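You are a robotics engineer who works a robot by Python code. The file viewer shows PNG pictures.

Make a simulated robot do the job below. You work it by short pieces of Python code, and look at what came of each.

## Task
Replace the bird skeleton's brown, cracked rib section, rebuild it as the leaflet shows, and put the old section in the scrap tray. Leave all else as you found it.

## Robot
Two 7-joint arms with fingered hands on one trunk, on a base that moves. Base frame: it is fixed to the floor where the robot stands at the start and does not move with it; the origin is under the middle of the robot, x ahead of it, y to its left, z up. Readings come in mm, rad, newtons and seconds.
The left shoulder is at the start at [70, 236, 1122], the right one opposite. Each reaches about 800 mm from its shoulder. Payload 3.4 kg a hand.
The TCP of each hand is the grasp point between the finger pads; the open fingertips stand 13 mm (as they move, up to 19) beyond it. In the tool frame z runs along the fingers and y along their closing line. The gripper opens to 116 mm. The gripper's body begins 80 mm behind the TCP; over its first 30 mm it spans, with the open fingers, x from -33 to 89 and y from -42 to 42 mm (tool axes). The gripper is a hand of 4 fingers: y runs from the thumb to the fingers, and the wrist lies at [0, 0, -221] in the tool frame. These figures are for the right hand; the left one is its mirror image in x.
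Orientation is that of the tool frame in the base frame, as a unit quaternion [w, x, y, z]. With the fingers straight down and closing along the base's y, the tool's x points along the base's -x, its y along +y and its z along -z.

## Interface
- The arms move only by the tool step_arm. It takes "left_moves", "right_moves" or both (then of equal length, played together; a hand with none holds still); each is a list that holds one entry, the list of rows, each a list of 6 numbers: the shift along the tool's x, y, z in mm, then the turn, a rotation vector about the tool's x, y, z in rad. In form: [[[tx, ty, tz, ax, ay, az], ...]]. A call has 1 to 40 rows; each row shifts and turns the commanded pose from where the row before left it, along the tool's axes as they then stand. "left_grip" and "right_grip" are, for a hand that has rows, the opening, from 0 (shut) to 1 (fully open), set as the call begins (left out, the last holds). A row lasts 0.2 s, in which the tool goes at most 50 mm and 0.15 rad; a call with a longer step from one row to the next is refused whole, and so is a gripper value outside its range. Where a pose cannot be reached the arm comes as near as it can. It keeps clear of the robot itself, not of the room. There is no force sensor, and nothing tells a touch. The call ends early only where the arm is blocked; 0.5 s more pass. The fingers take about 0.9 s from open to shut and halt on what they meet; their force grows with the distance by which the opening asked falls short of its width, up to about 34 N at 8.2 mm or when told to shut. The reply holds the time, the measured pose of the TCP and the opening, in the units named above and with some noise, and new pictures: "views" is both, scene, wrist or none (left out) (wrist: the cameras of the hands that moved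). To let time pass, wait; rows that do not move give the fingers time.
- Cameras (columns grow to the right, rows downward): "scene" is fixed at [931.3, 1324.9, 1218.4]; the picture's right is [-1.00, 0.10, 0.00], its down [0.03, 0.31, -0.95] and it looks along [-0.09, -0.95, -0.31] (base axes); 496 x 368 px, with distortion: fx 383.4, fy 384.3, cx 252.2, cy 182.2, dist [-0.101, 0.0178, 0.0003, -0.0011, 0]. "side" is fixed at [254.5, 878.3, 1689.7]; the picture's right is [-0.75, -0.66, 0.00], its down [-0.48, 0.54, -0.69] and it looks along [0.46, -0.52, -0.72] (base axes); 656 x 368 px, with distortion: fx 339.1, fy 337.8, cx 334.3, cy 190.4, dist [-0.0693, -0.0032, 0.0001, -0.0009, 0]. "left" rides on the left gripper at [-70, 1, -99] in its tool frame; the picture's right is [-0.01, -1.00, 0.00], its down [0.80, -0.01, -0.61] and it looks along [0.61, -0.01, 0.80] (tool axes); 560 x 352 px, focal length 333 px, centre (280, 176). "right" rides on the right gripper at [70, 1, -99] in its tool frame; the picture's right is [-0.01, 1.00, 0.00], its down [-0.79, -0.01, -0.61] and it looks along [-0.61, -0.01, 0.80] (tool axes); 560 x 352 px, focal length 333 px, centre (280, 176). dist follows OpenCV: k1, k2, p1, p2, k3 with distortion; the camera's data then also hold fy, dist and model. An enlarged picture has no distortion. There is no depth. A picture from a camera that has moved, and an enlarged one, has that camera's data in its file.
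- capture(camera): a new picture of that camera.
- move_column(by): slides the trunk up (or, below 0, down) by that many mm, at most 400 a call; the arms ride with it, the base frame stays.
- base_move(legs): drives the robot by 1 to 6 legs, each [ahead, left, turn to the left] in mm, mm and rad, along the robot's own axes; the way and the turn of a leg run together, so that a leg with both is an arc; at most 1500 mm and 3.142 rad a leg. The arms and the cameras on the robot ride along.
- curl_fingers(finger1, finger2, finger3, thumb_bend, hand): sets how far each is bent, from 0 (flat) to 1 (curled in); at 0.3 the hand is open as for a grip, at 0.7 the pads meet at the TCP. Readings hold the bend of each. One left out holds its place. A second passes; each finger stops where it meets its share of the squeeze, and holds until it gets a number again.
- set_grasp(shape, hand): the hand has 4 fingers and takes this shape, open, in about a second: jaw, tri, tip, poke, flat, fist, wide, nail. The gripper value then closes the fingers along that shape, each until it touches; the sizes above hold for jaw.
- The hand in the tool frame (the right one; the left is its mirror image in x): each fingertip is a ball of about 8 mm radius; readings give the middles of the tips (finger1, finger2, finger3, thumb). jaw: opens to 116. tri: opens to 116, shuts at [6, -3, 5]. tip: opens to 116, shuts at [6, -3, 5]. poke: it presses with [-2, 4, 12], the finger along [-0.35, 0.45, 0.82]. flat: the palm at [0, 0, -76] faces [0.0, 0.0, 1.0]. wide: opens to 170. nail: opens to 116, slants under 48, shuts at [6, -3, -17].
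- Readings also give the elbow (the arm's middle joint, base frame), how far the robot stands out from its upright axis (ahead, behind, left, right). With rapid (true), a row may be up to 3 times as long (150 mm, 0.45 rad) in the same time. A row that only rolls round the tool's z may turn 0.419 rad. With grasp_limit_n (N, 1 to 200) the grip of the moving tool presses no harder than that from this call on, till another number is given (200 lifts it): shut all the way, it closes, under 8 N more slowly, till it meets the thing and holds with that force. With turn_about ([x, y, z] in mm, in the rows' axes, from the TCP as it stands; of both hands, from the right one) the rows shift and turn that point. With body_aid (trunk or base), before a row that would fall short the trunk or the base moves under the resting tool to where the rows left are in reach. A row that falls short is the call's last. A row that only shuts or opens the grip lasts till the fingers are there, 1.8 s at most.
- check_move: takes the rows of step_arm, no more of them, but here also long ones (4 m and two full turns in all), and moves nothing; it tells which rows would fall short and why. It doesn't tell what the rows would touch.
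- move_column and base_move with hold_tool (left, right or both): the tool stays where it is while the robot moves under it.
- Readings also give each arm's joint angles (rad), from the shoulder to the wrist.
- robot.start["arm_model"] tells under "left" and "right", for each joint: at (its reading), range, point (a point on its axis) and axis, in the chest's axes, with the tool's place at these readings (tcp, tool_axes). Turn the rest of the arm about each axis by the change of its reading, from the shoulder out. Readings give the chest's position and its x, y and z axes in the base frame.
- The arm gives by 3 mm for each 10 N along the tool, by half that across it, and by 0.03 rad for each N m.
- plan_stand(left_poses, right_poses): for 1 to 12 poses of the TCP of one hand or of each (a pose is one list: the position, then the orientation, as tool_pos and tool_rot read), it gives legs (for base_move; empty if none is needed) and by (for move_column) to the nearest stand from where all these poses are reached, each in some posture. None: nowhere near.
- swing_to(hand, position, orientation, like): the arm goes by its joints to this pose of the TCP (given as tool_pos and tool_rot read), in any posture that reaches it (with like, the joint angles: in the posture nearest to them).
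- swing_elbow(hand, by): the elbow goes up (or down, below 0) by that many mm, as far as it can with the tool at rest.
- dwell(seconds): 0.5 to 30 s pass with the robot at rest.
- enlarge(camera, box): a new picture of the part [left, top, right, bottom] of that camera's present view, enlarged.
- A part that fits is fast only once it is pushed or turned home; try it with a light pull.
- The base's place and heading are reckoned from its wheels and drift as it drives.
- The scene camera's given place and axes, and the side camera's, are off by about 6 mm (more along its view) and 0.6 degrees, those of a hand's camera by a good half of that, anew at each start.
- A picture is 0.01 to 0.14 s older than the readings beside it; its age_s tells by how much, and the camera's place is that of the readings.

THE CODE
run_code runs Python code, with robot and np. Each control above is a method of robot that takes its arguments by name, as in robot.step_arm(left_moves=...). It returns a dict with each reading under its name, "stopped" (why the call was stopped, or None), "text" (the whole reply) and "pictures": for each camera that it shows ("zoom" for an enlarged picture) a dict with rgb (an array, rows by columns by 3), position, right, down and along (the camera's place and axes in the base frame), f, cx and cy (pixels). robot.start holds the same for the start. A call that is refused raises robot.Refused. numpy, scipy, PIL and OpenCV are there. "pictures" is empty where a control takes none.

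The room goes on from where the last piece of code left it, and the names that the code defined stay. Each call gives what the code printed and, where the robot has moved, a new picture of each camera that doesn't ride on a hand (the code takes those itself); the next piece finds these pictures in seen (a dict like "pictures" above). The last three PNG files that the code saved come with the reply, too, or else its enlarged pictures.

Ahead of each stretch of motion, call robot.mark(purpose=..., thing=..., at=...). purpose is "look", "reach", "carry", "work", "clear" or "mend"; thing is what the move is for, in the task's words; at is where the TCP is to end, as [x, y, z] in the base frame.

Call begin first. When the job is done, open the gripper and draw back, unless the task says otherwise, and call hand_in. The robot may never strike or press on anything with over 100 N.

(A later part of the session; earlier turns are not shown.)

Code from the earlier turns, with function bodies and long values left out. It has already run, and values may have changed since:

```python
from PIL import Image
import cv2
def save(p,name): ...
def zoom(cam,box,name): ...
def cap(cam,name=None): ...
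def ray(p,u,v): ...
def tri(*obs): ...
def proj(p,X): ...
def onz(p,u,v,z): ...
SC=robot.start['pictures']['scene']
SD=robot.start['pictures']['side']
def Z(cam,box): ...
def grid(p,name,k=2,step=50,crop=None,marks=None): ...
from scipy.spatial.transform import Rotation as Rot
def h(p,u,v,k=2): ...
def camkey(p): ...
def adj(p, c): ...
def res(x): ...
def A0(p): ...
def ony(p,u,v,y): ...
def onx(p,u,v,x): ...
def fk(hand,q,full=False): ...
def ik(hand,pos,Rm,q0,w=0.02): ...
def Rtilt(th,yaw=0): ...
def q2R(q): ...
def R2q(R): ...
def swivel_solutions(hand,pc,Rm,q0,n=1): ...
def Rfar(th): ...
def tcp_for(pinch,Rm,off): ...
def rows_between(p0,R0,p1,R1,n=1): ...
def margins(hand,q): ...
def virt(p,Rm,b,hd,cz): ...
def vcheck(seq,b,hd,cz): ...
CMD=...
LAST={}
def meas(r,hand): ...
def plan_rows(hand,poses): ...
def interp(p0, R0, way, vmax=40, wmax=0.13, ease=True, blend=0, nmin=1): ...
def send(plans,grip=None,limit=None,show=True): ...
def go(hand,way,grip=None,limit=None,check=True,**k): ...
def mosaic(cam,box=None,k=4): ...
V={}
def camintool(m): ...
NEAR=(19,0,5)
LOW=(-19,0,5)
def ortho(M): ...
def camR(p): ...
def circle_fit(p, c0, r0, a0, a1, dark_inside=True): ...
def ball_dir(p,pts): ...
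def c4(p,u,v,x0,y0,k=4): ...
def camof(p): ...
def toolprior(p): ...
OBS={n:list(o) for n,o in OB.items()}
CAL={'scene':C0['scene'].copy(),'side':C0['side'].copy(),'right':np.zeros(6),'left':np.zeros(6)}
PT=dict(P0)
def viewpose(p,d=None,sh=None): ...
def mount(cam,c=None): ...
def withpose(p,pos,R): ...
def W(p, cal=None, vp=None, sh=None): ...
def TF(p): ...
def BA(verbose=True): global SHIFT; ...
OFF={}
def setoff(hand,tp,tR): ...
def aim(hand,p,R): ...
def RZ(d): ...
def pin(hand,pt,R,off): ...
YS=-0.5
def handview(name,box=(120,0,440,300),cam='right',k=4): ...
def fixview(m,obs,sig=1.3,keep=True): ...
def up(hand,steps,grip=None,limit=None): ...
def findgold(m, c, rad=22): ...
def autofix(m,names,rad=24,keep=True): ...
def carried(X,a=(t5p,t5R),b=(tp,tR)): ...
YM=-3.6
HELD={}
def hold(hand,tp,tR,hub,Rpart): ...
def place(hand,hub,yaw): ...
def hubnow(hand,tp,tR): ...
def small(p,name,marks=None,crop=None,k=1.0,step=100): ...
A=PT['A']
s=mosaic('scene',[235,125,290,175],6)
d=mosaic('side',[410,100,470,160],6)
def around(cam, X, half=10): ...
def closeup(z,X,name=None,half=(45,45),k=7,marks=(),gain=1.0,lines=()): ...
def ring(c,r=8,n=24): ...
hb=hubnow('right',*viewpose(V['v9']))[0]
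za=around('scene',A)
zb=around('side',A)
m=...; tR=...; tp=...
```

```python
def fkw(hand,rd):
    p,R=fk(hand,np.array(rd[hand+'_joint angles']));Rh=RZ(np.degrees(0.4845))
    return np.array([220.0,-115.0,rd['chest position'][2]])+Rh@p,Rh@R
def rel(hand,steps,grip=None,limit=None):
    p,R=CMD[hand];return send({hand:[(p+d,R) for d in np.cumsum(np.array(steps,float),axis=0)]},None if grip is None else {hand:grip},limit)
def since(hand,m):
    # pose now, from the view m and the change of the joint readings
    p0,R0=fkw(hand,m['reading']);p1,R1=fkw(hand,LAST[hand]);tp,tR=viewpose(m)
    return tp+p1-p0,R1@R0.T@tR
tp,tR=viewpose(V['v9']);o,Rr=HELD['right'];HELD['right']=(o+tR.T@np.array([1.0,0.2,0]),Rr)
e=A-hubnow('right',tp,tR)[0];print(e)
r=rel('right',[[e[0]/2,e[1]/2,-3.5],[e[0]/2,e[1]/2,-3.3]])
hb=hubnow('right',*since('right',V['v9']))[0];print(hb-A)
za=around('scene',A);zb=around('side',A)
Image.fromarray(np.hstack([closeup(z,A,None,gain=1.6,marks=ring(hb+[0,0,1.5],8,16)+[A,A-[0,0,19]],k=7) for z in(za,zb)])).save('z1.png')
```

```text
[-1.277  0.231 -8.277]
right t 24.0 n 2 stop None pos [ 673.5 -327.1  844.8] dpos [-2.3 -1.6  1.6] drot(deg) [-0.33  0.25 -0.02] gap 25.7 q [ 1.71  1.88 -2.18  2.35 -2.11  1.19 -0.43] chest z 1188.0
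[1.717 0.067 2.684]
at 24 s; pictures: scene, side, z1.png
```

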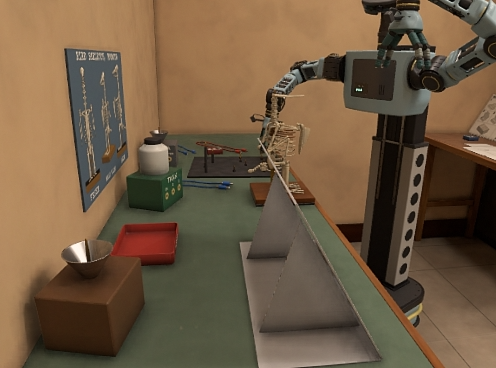

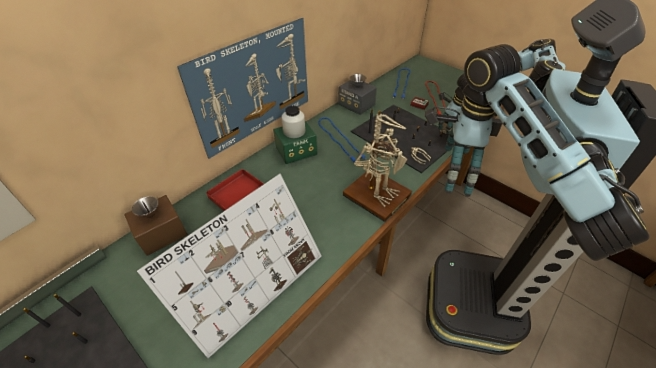

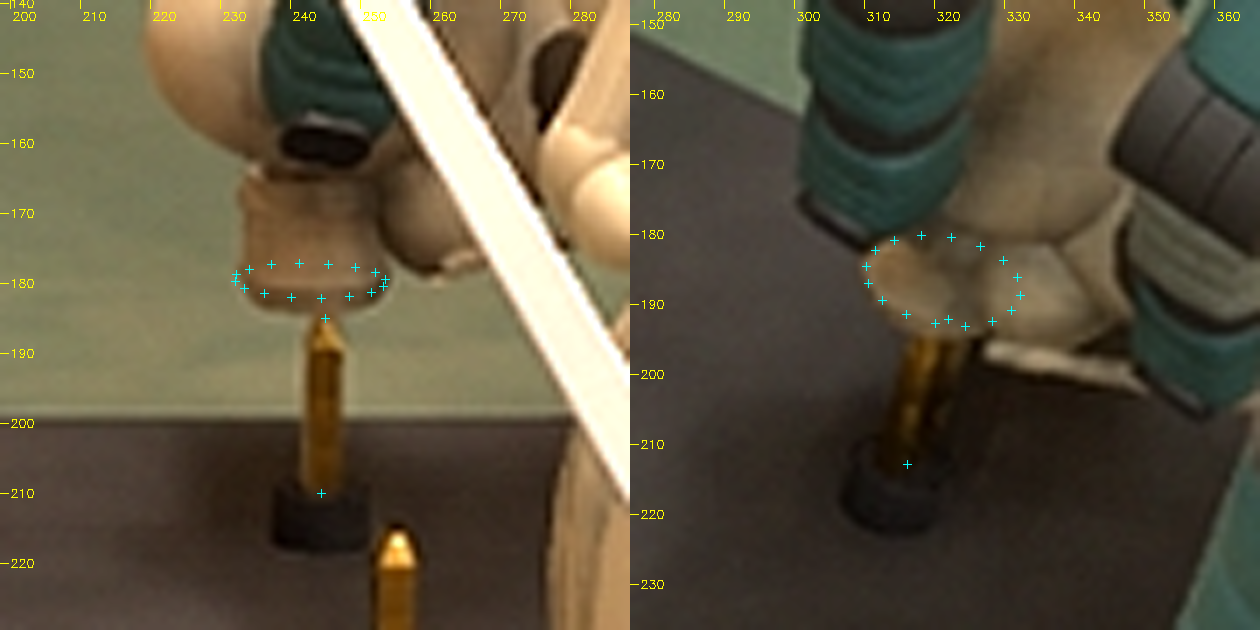

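```python
r=rel('right',[[-1.4,0,-1.6]])
hb=hubnow('right',*since('right',V['v9']))[0];print(hb-A)
za=around('scene',A);zb=around('side',A)
Image.fromarray(np.hstack([closeup(z,A,None,gain=1.6,marks=ring(hb+[0,0,1.5],8,16)+[A,A-[0,0,19]],k=7) for z in(za,zb)])).save('z1.png')
```

```text
right t 24.6 n 1 stop None pos [ 672.3 -327.6  841.5] dpos [-2.1 -2.1 -0.1] drot(deg) [-0.33  0.25 -0.02] gap 25.7 q [ 1.7   1.88 -2.18  2.35 -2.12  1.19 -0.42] chest z 1188.0
[0.244 0.273 1.118]
at 25 s; pictures: scene, side, z1.png
```

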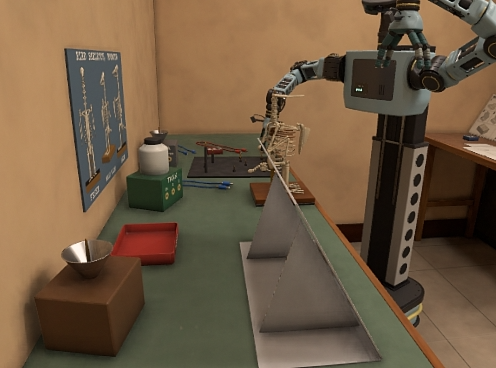

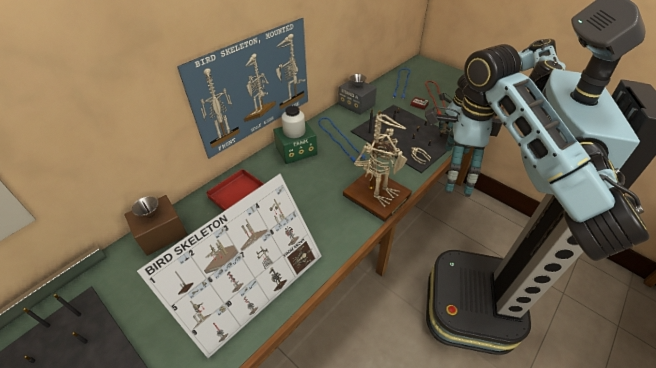

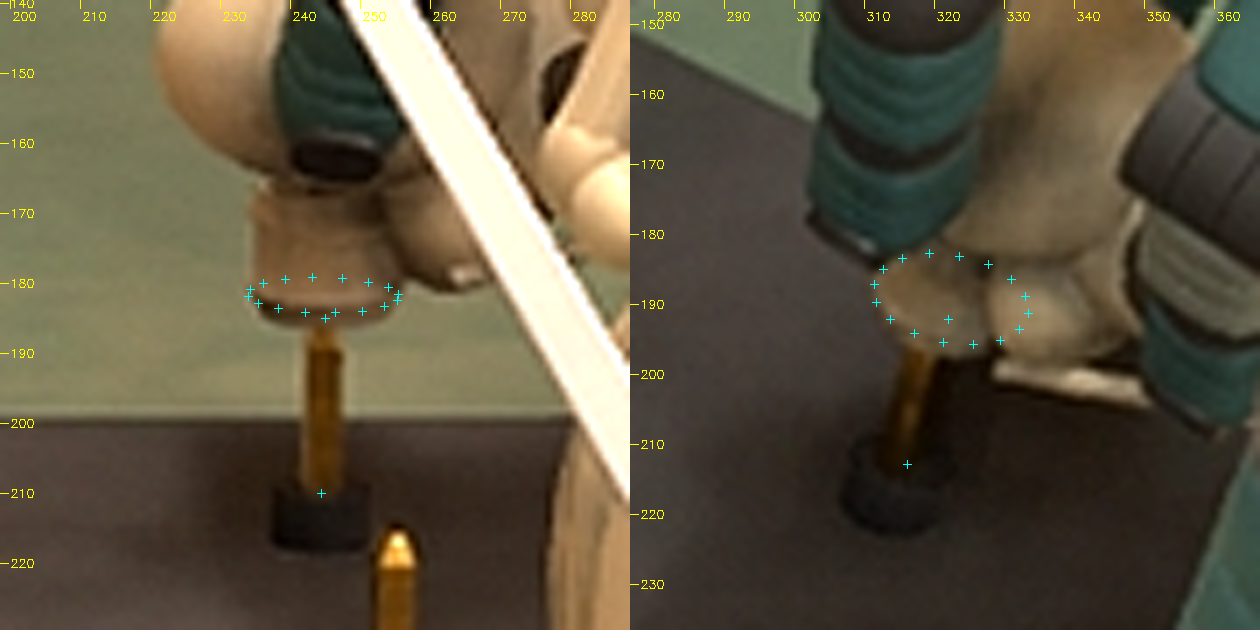

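```python
r=rel('right',[[0,0,-2],[0,0,-3],[0,0,-4],[0,0,-4]])
hb=hubnow('right',*since('right',V['v9']))[0];print(hb-A,r['right_fingertips'])
za=around('scene',A);zb=around('side',A)
Image.fromarray(np.hstack([closeup(z,A,None,gain=1.6,marks=ring(hb+[0,0,1.5],8,16)+[A,A-[0,0,19]],k=7) for z in(za,zb)])).save('z1.png')
m=handview('v10',(0,0,560,300),k=4);tp,tR=autofix(m,['B'],rad=30,keep=False)
small(m,'z2.png',k=0.55,step=200);print(hubnow('right',tp,tR)[0]-A)
```

```text
right t 25.8 n 4 stop None pos [ 671.7 -328.4  828.2] dpos [-2.7 -2.9 -0.4] drot(deg) [-0.33  0.25 -0.02] gap 25.5 q [ 1.63  1.84 -2.17  2.33 -2.14  1.12 -0.39] chest z 1189.4
[ -0.169  -1.106 -12.115] [[18.9, 21.7, 3.9], [-19.5, 14.5, 3.9], [-19.1, -13.7, 4.8], [18.9, -23.0, 3.1]]
[('B', 225.7, 391.8)]
view v10 dev [0.46 0.91 0.46] [ 0.01 -0.   -0.  ] res px [-0.3 -0. ] 
   true-cmd [-2.63 -1.43  0.17] [-0.2   0.21  0.04]
[ -0.765   0.198 -13.752]
at 26 s; pictures: scene, side, z1.png, z2.png
```

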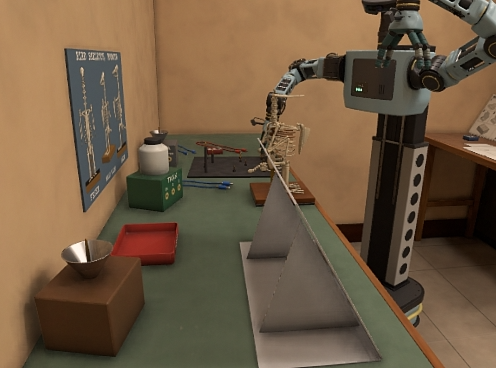

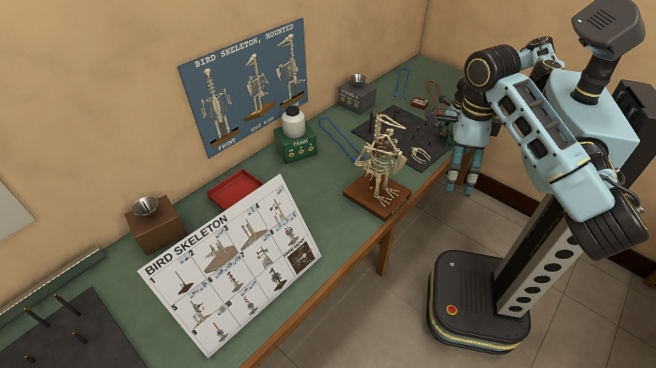

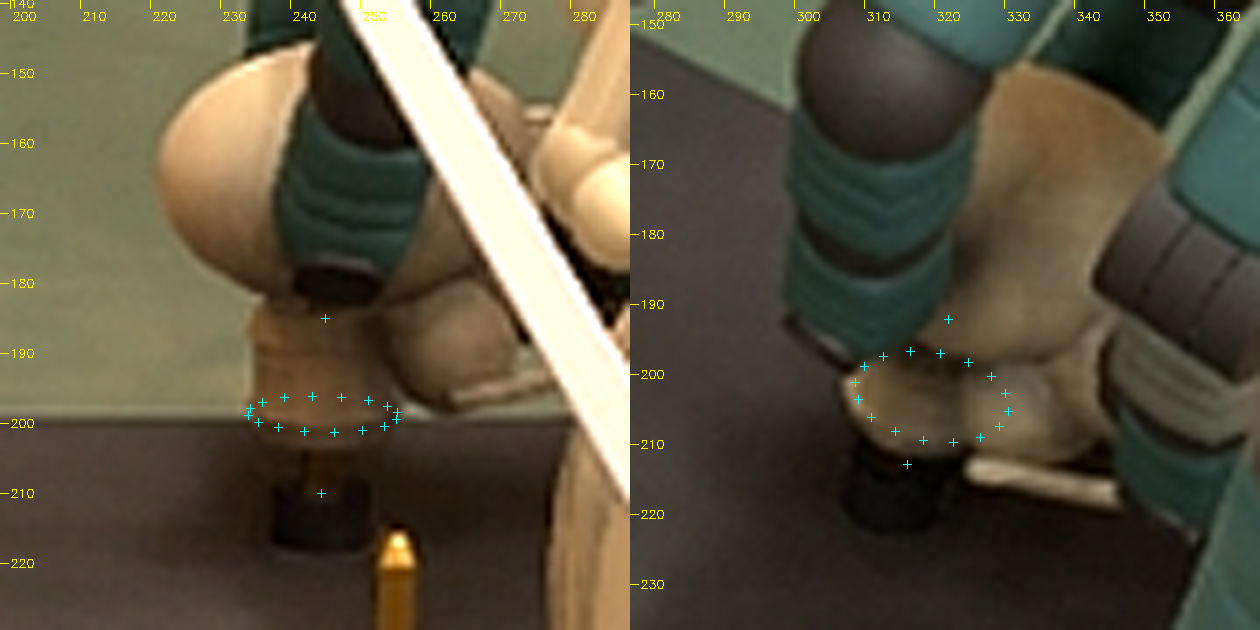

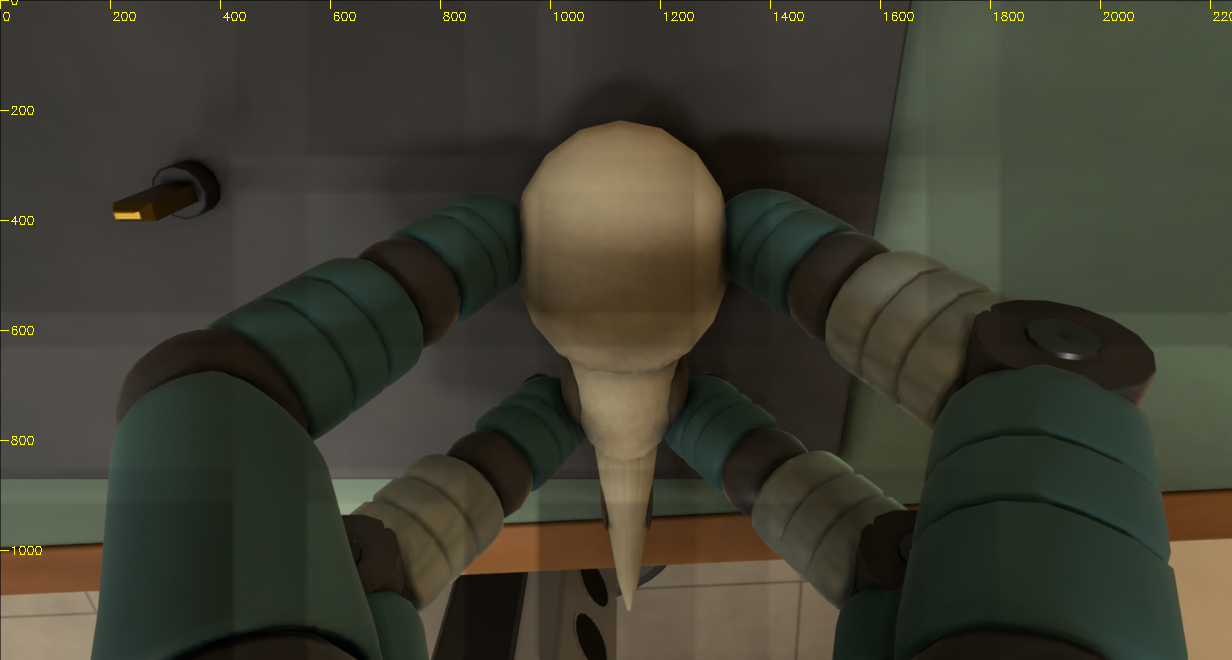

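```python
r=rel('right',[[0,0,-2.2]])
PARK={'skull':dict(peg='A',cmd=[x.copy() for x in CMD['right']],true=since('right',V['v10']),held=HELD['right'])}
robot.mark(purpose='clear',thing='skull',at=[672,-328,880])
r=rel('right',[[0,0,0]]*3,grip=0.5)
za=around('scene',A)
closeup(za,A,'z1.png',gain=1.6,marks=[A,A-[0,0,19]],k=7)
robot.mark(purpose='reach',thing='jaw',at=[698,141,1115])
Rjw=RZ(YS)@Rfar(2.5);ROD=PT['rod'].copy()
OFF['right']=(np.array([-2.6,-3.5,-1.0]),Rot.from_rotvec(np.radians([-0.3,0.25,-0.05])).as_matrix())
p,R=CMD['right']
r=go('right',[(p+[0,0,60],R),pin('right',(722,10,1150),RZ(-2)@Rfar(4),NEAR),pin('right',(717,140.7,1175),Rjw,NEAR),pin('right',(717,140.7,1135),Rjw,NEAR)],blend=25)
m=handview('v11');tp,tR=autofix(m,['wingL','wingR','tailpin','rod'],rad=30)
small(m,'z2.png',marks=[o[1:] for o in m['obs']],k=0.9);print(tp+tR@NEAR,tp+tR@LOW)
```

```text
right t 26.4 n 1 stop None pos [ 671.5 -327.5  829. ] dpos [-2.9 -2.   2.6] drot(deg) [-0.22  0.24  0.1 ] gap 26.0 q [ 1.63  1.84 -2.18  2.33 -2.15  1.12 -0.39] chest z 1189.5
right t 27.9 n 3 stop None pos [ 670.2 -328.4  828.8] dpos [-4.2 -2.9  2.4] drot(deg) [-0.33  0.25 -0.02] gap 57.7 q [ 1.63  1.84 -2.18  2.33 -2.15  1.12 -0.39] chest z 1189.4
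right t 33.1 n 19 stop None pos [ 699.7  142.1 1141.3] dpos [-0.7 -2.3  1.1] drot(deg) [-0.29  0.   -0.24] gap 57.7 q [ 1.96 -0.04 -1.63  0.8  -1.29  1.78 -0.22] chest z 1187.3
[('wingL', 270.8, 212.5), ('wingR', 1050.7, 201.1), ('rod', 671.2, 310.2)]
view v11 dev [-0.25  0.08  0.84] [ 0.02 -0.24  0.02] res px [-0.4 -1.  -0.  -2.2  0.2  2.3] 
   true-cmd [-1.34 -2.3   1.68] [-0.2  -0.25 -0.24]
[ 718.291  141.842 1137.849] [ 680.346  142.302 1135.859]
at 33 s; pictures: scene, side, z1.png, z2.png
```

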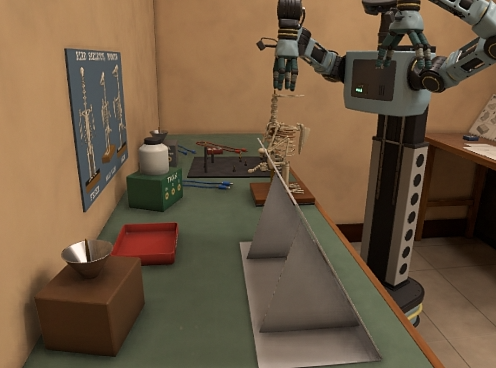

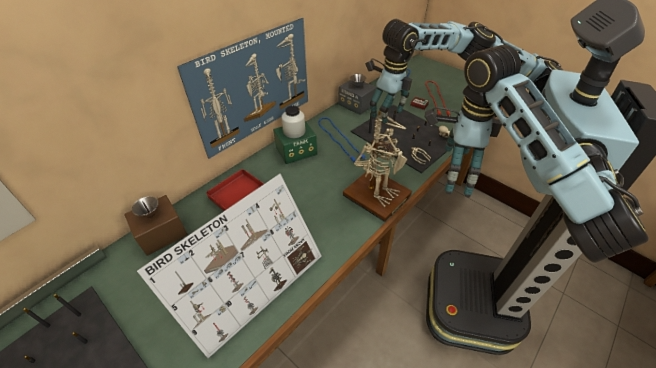

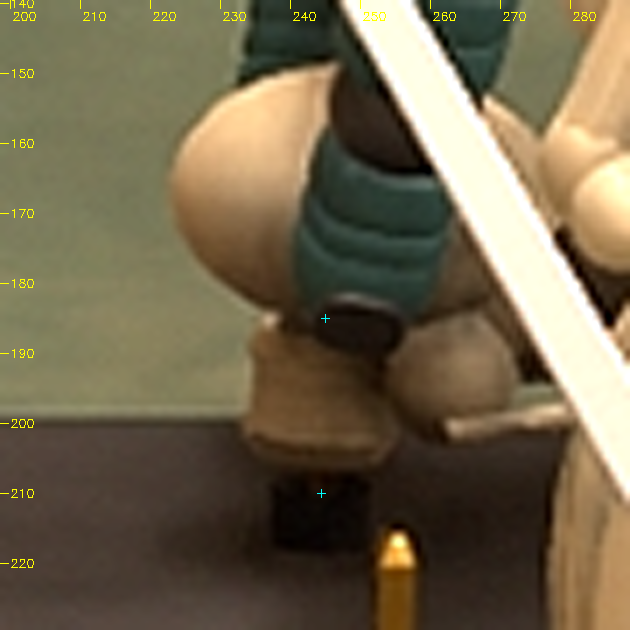

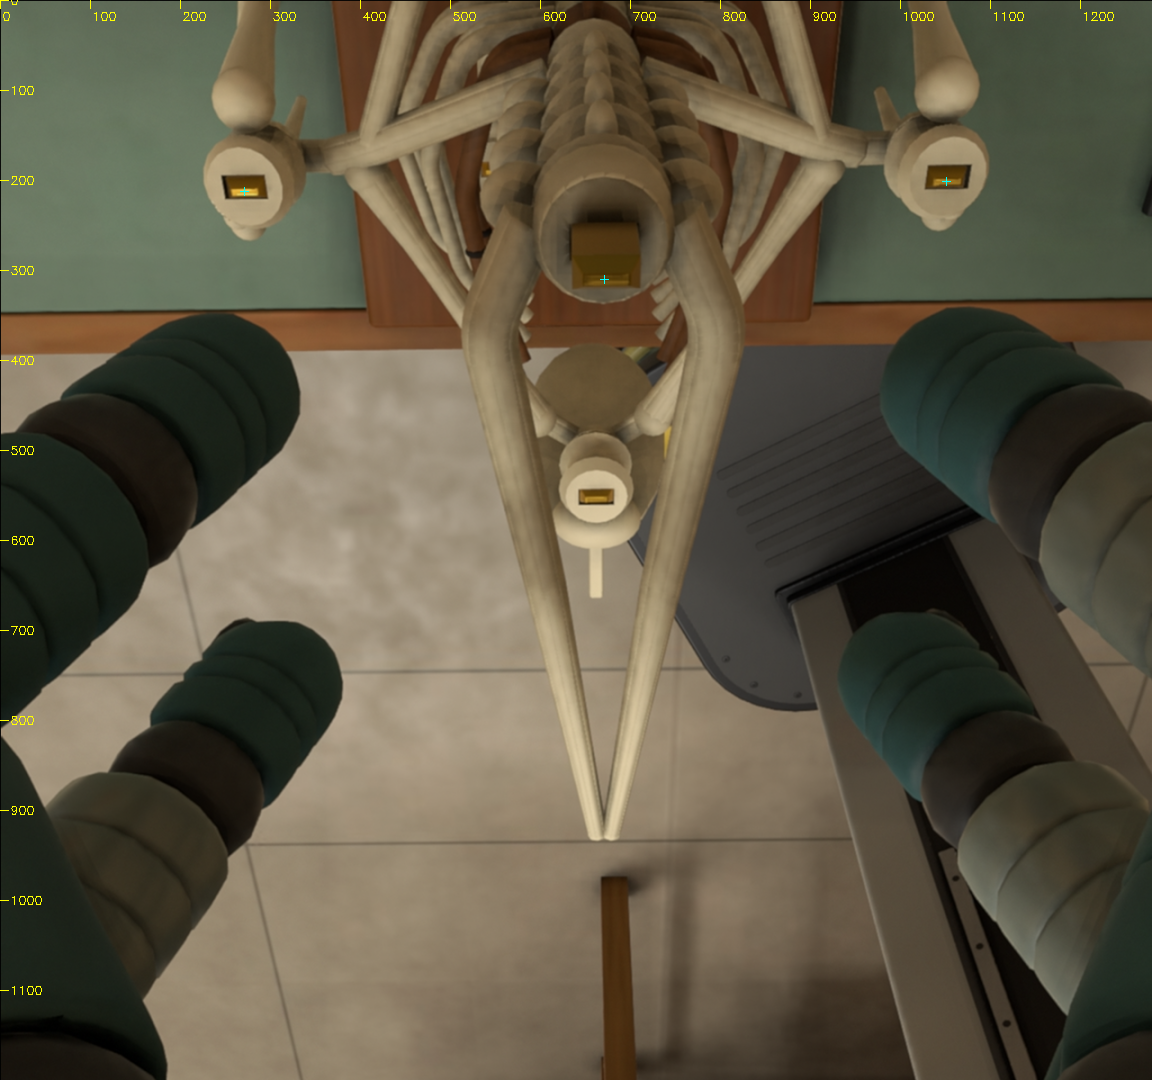

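```python
m=V['v11']
g=findgold(m,(662,552),14);print(g);OBS['stpin'].append((m,g[0],g[1]));OBS['jawtip'].append((m,671,928,2.5))
for k in('v9','v10'):
    for o in V[k]['obs']: OBS[o[0]].append((V[k],o[1],o[2]))
BA()
ROD=PT['rod'].copy();print(ROD,PT['A'],PT['B'])
tp,tR=viewpose(m);setoff('right',tp,tR);print(tp+tR@NEAR)
w=W(m)
for uv,z in[((514,365),1110.5),((827,355),1110.5),((597,650),1109),((738,645),1109)]: print(onz(w,*uv,z).round(1))
r=go('right',[pin('right',(716.5,ROD[1]+0.1,1110.6),Rjw,NEAR)],vmax=12)
m=handview('v12');tp,tR=autofix(m,['wingL','wingR','rod','stpin'],rad=20);print(tp+tR@NEAR,tp+tR@LOW)
s=around('scene',[700,140,1110]);closeup(s,[700,140,1110],'z1.png',half=(130,70),k=4)
small(m,'z2.png',marks=[o[1:] for o in m['obs']],k=0.7)
```

```text
[661.416 553.237]
cost 56.6 n 323 shift [ 0.761  1.925 -0.012]
scene [-13.84   5.23   2.57] [ 0.33  1.57 -0.35]
side [-9.13 -4.58  4.46] [-0.26  0.36  0.15]
right [-2.39  1.74 -5.78] [-0.07  0.08  0.09]
left [-0. -0.  0.] [ 0. -0.  0.]
v0 [ 0.01  0.02 -0.16] [ 0.01  0.01 -0.01]
v1 [ 0.38 -0.1   0.39] [ 0.    0.04 -0.01]
v10 [0.25 0.22 0.1 ] [ 0.   -0.   -0.01]
v11 [0.08 0.12 0.45] [ 0.02 -0.04  0.01]
v2 [-0.32  0.47  0.22] [ 0.04 -0.01 -0.01]
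v3 [-0.45 -0.67 -0.65] [-0.07  0.02  0.  ]
v4 [-0.32 -0.27 -0.29] [-0.01  0.03  0.01]
v5 [-0.79  0.64 -0.13] [ 0.03  0.04 -0.03]
v6 [ 0.05 -0.37  0.06] [-0.02 -0.01  0.01]
v7 [ 0.58  0.35 -0.01] [ 0.02 -0.02  0.  ]
v8 [ 0.34 -0.59 -0.07] [-0.02 -0.01 -0.  ]
v9 [-0.06  0.09  0.07] [0. 0. 0.]
big: []
[ 727.348  140.529 1130.527] [ 691.61  -328.179  813.3  ] [ 697.923 -238.985  813.241]
[ 718.613  141.88  1137.388]
[ 715.3  157.3 1110.5]
[ 715.6  123.5 1110.5]
[ 677.8  149.9 1109. ]
[ 678.1  132.3 1109. ]
right t 34.3 n 4 stop None pos [ 695.3  140.5 1114.2] dpos [-3.  -2.6  0.7] drot(deg) [-0.21  0.15  0.14] gap 57.7 q [ 1.92  0.01 -1.64  0.91 -1.3   1.72 -0.18] chest z 1187.3
[('wingL', 213.2, 229.0), ('wingR', 1100.7, 225.3), ('rod', 665.7, 383.5), ('stpin', 655.3, 606.3)]
view v12 dev [-0.1   0.16  0.68] [ 0.16 -0.14 -0.04] res px [-0.7 -0.6 -0.5 -1.1  1.1  1.1 -1.1 -0.1] 
   true-cmd [-2.65 -2.08  0.9 ] [-0.01 -0.01  0.14]
[ 714.858  140.955 1110.201] [ 676.893  141.033 1108.574]
at 34 s; pictures: scene, side, z1.png, z2.png
```

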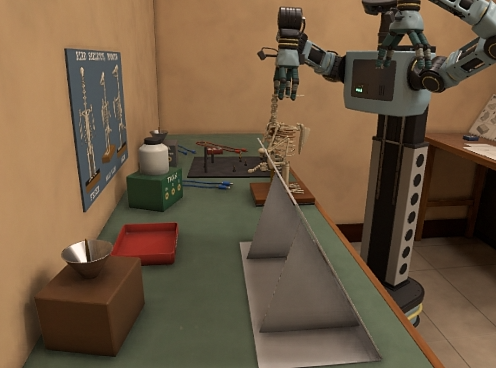

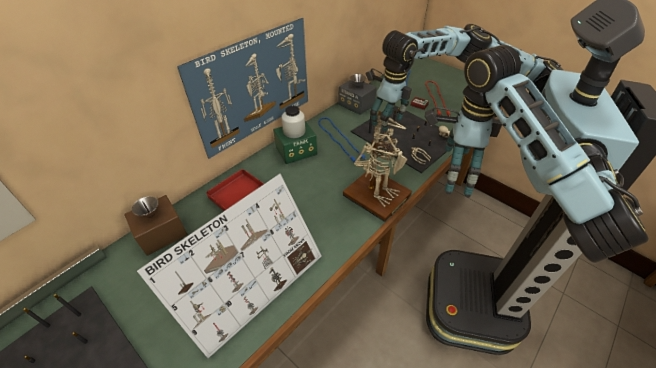

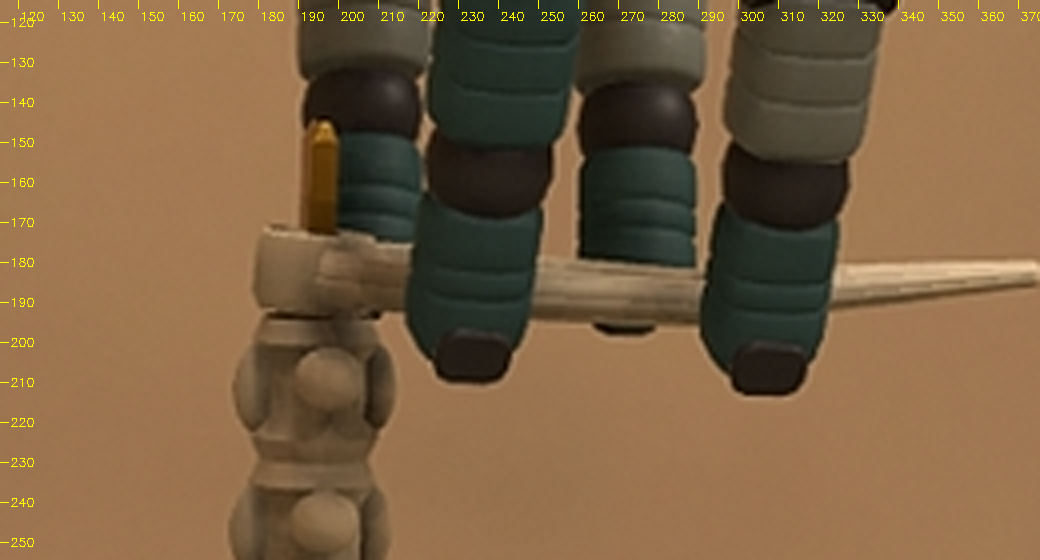

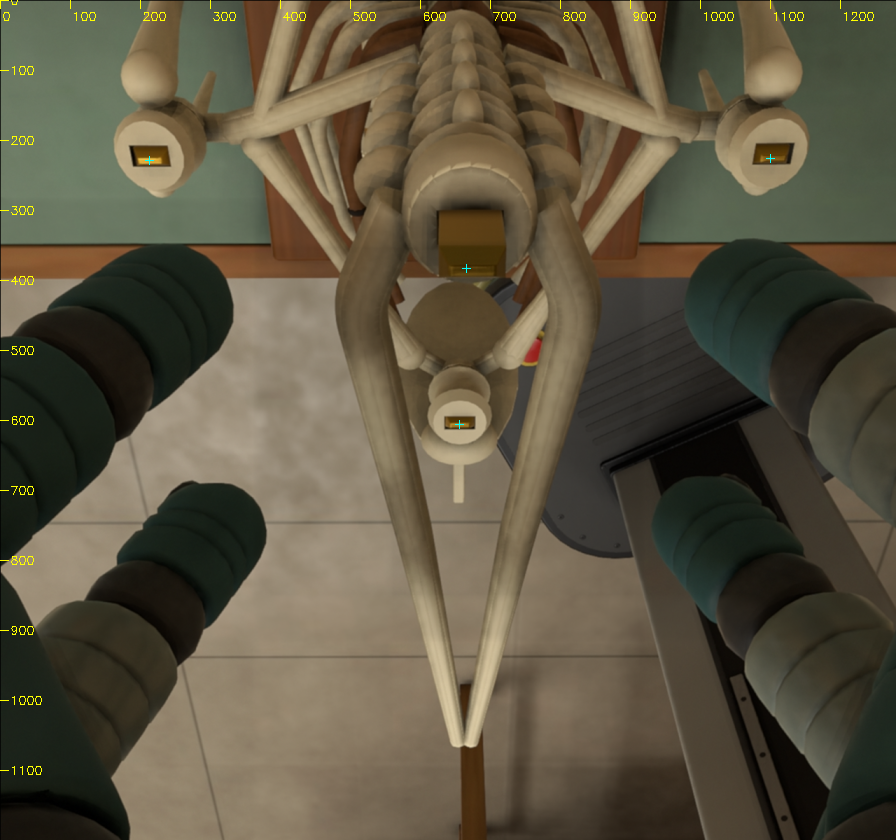

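```python
r=rel('right',[[0,0,0]],grip=0,limit=10)
print(r['right_fingertips'])
m=handview('v13');tp,tR=autofix(m,['wingL','wingR','rod','stpin'],rad=20);print(tp+tR@NEAR,tp+tR@LOW)
small(m,'z1.png',marks=[o[1:] for o in m['obs']],k=0.7)
```

```text
right t 36.2 n 1 stop None pos [ 695.4  140.4 1114.2] dpos [-2.9 -2.7  0.7] drot(deg) [-0.21  0.26  0.14] gap 27.1 q [ 1.92  0.01 -1.64  0.91 -1.3   1.73 -0.18] chest z 1187.3
[[19.2, 24.9, 4.2], [-18.6, 18.3, 4.9], [-19.1, -17.6, 4.4], [18.7, -24.1, 4.4]]
[('wingL', 211.1, 228.9), ('wingR', 1099.5, 225.2), ('rod', 662.0, 390.0), ('stpin', 655.2, 607.2)]
view v13 dev [0.1  0.03 0.32] [ 0.2  -0.04 -0.05] res px [-0.8  0.3 -0.  -0.3  1.2  0.3 -2.2 -0.7] 
   true-cmd [-2.42 -2.33  0.61] [0.01 0.15 0.13]
[ 715.07   140.706 1109.855] [ 677.101  140.793 1108.334]
at 36 s; pictures: scene, side, z1.png
```

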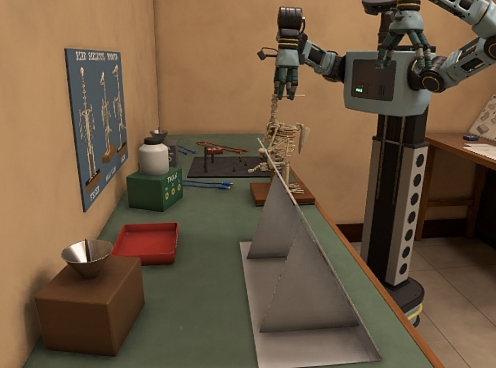

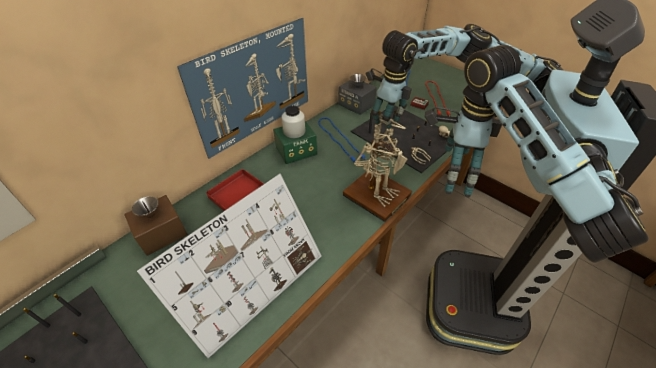

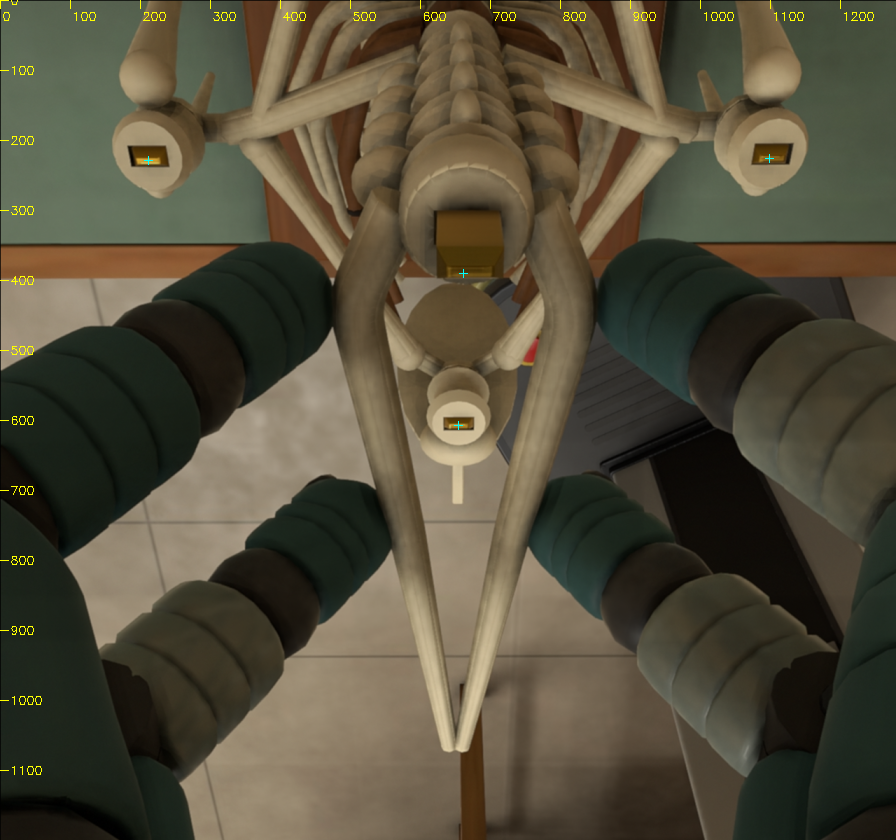

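```python
OBS['rod']=[o for o in OBS['rod'] if o[0].get('view') not in('v12','v13')]
robot.mark(purpose='work',thing='jaw (pull it off the rod)',at=[695,140,1150])
r=up('right',[2,3,5,7,8,7,3])
print(r['right_fingertips'])
m=handview('v14');tp,tR=autofix(m,['wingL','wingR','stpin'],rad=20);print(tp+tR@NEAR,tp+tR@LOW)
small(m,'z1.png',marks=[o[1:] for o in m['obs']],k=0.9)
s=around('scene',[690,140,1135]);V['s14']=s;closeup(s,[690,140,1135],'z2.png',half=(140,70),k=4)
```

```text
right t 38.0 n 7 stop None pos [ 695.7  141.4 1147.9] dpos [-2.6 -1.7 -0.6] drot(deg) [-0.21  0.26  0.14] gap 26.1 q [ 1.97 -0.04 -1.61  0.8  -1.28  1.79 -0.22] chest z 1187.3
[[18.9, 23.1, 4.2], [-19.3, 15.5, 3.8], [-19.6, -16.7, 4.0], [19.5, -21.5, 4.1]]
[('wingL', 267.5, 161.2), ('wingR', 1038.5, 158.2), ('stpin', 651.5, 509.9)]
view v14 dev [-0.49 -0.02  0.32] [0.   0.01 0.02] res px [-0.1  0.4  0.2 -0.2 -0.   0.1] 
   true-cmd [-3.06 -1.9  -0.06] [-0.2   0.23  0.19]
[ 714.431  141.14  1144.154] [ 676.459  141.182 1142.69 ]
at 38 s; pictures: scene, side, z1.png, z2.png
```

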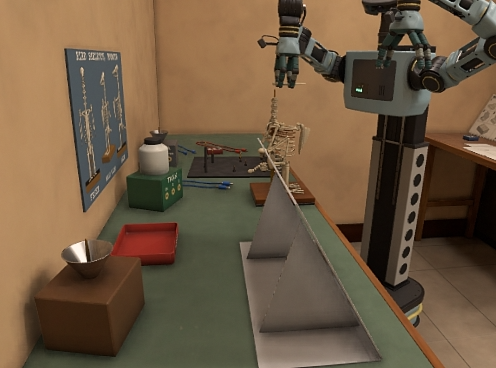

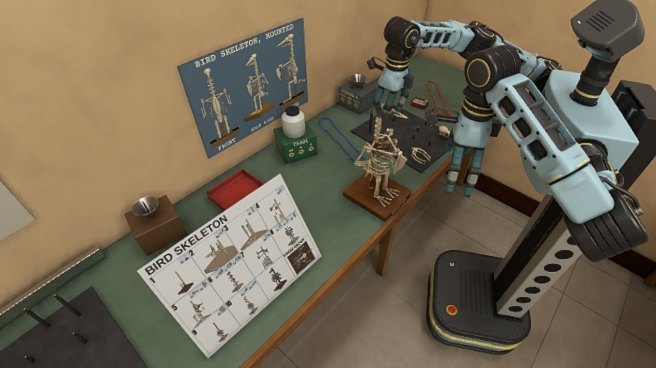

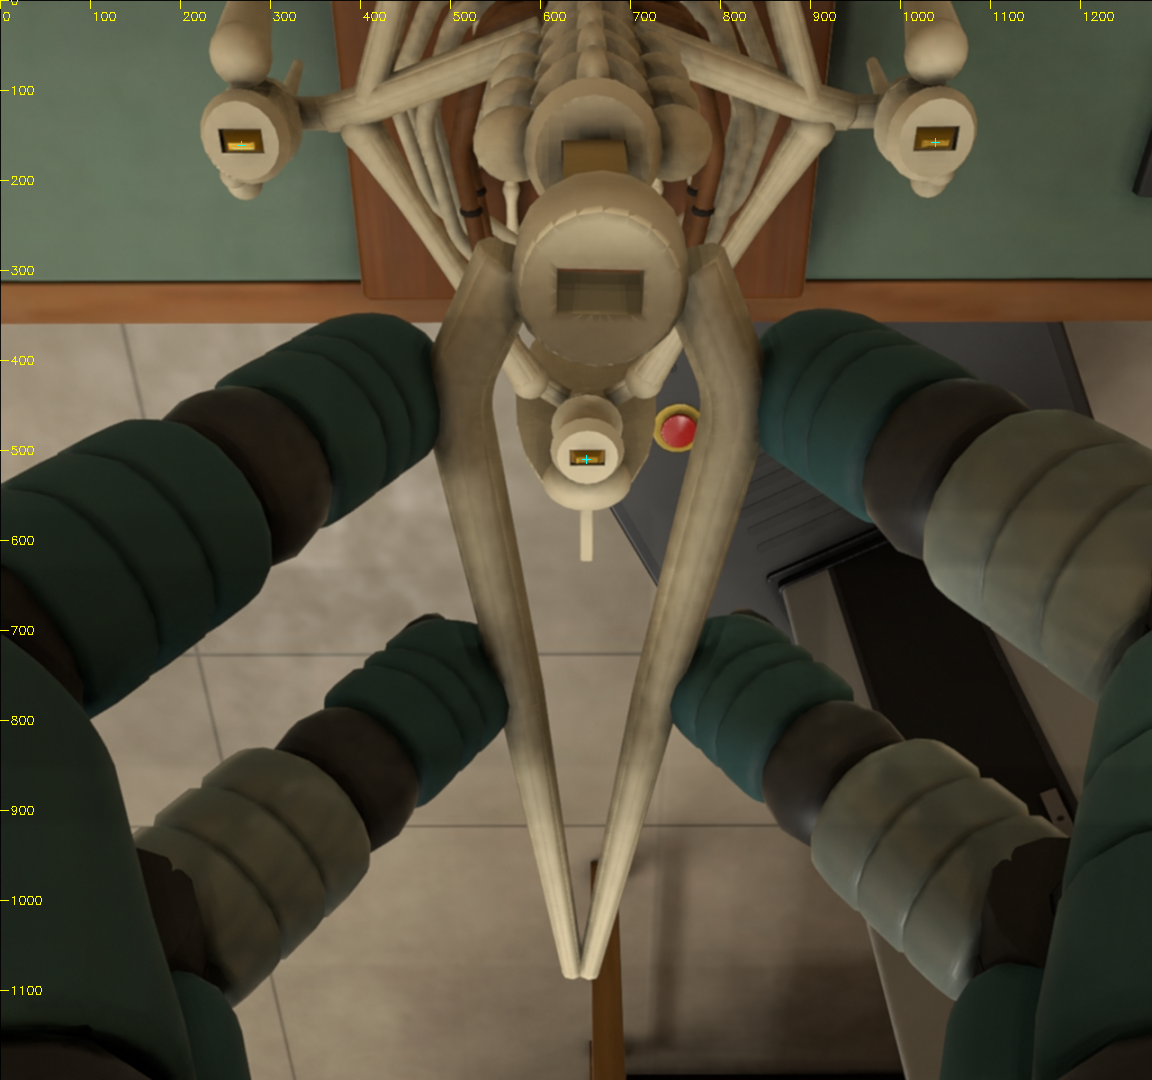

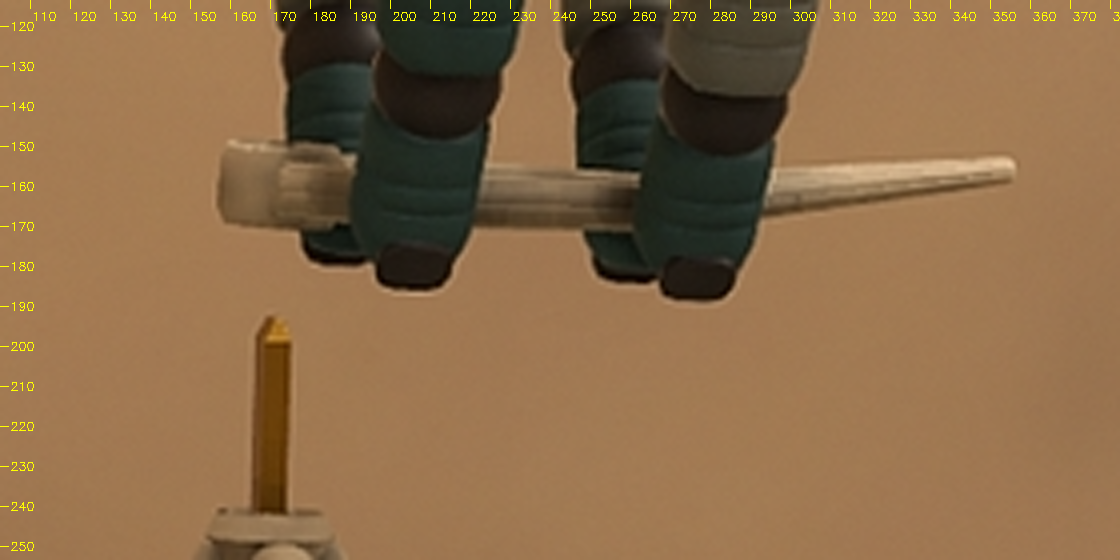

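```python
m=V['v14'];w=W(m);s=W(V['s14']);tp,tR=viewpose(m)
top,e1=tri((w,667,324),(s,172.5,149.3));tip,e2=tri((w,645,1082),(s,356,155.5));print(top,e1,tip,e2)
d=top-tip;yaw=np.degrees(np.arctan2(d[1],d[0]));pitch=np.degrees(np.arctan2(d[2],d[0]));print('yaw',yaw,'slope',pitch,'orig slope',np.degrees(np.arctan2(1116.0-PT['jawtip'][2],ROD[0]-PT['jawtip'][0])))
print('bottom',ony(s,172,169.8,148))
Rp=RZ(yaw)@Rot.from_euler('y',-(pitch-np.degrees(np.arctan2(1116.0-PT['jawtip'][2],ROD[0]-PT['jawtip'][0]))),degrees=True).as_matrix()
hold('right',tp,tR,top-Rp@[0,0,10],Rp)
OFF['right']=(np.array([-2.7,-1.6,0.6]),Rot.from_rotvec(np.radians([-0.3,0.22,0])).as_matrix())
B=PT['B'].copy()
robot.mark(purpose='carry',thing='jaw',at=[667,-237,806])
r=go('right',[place('right',(722,10,1120),-1.5),place('right',B+[0,15,85],YM),place('right',B+[0,0,45],YM),place('right',B+[0,0,22],YM)],blend=25)
if r:
    m=handview('v15',(0,0,560,200),k=4);tp,tR=autofix(m,['B'],rad=30,keep=False)
    small(m,'z1.png',marks=[proj(W(m),PT[n]) for n in 'ABK'],k=0.55,step=200)
    print(hubnow('right',tp,tR),B)
```

```text
[ 727.3  140.5 1152.4] [0.1 0.1] [ 632.3  143.2 1150.1] [0.1 0.1]
yaw -1.627968125686503 slope 1.3868900450195587 orig slope 2.3656039045833297
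bottom [ 728.709  148.    1142.661]
right t 42.4 n 15 stop None pos [ 666.9 -240.7  843.1] dpos [-1.8 -5.1  3. ] drot(deg) [-0.45  0.2   0.08] gap 0.0 q [ 1.51  1.48 -1.97  2.28 -1.94  1.22 -0.18] chest z 1189.1
[('B', 1084.7, 232.8)]
view v15 dev [ 0.66 -2.88 -0.2 ] [-0.01 -0.   -0.01] res px [ 0.4 -0.2] 
   true-cmd [-0.99 -7.31  2.82] [-0.38  0.13  0.04]
(array([ 699.641, -244.684,  837.521]), array([-0.072, -0.097, -3.559])) [ 697.923 -238.985  813.241]
at 42 s; pictures: scene, side, z1.png
```

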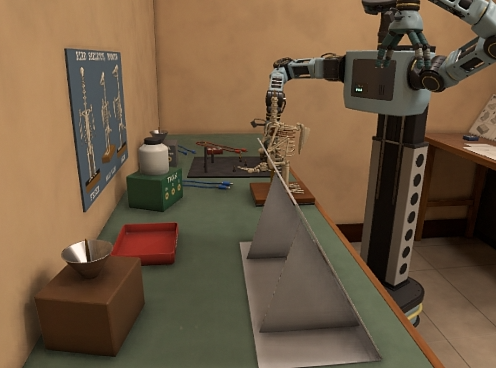

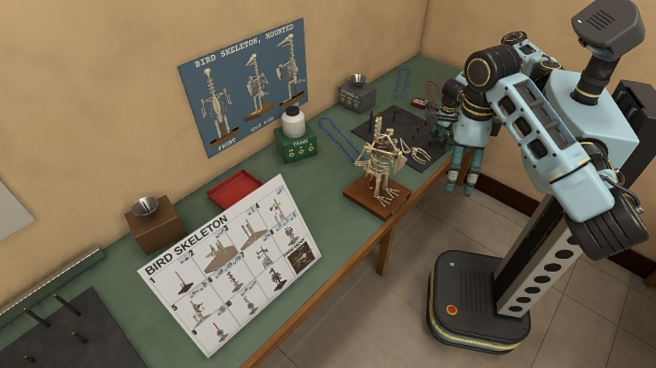

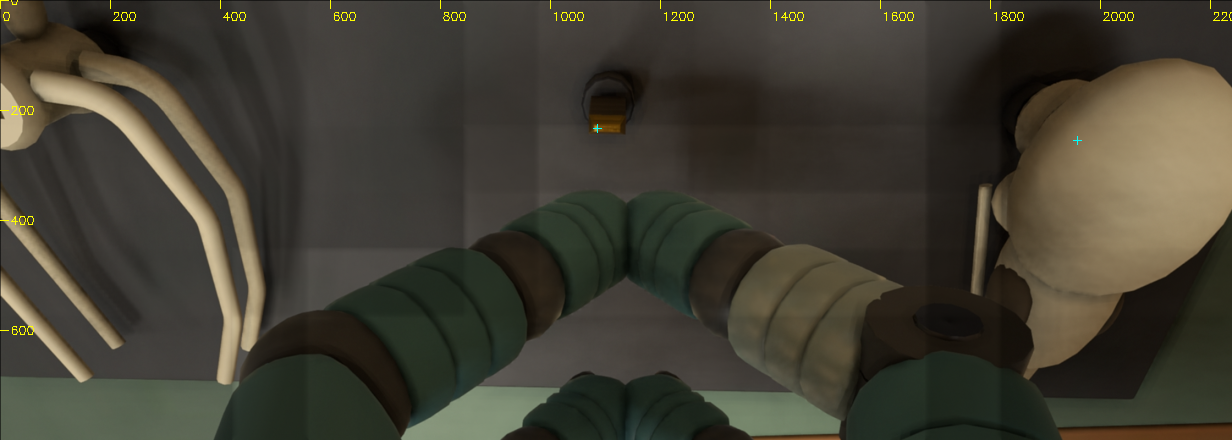

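```python
d=mosaic('side',[340,90,470,230],6);small(d,'z1.png',k=1.3)
s=mosaic('scene',[180,90,330,215],6);small(s,'z2.png',k=1.3)
m=mosaic('right',[0,0,560,352],2);small(m,'z3.png',k=1)
print(LAST['right']['right_fingertips'])
```

```text
[[19.4, 6.1, 3.5], [-19.5, 5.3, 4.9], [-19.2, -6.2, 5.1], [19.0, -5.2, 4.4]]
at 42 s; pictures: z1.png, z2.png, z3.png
```

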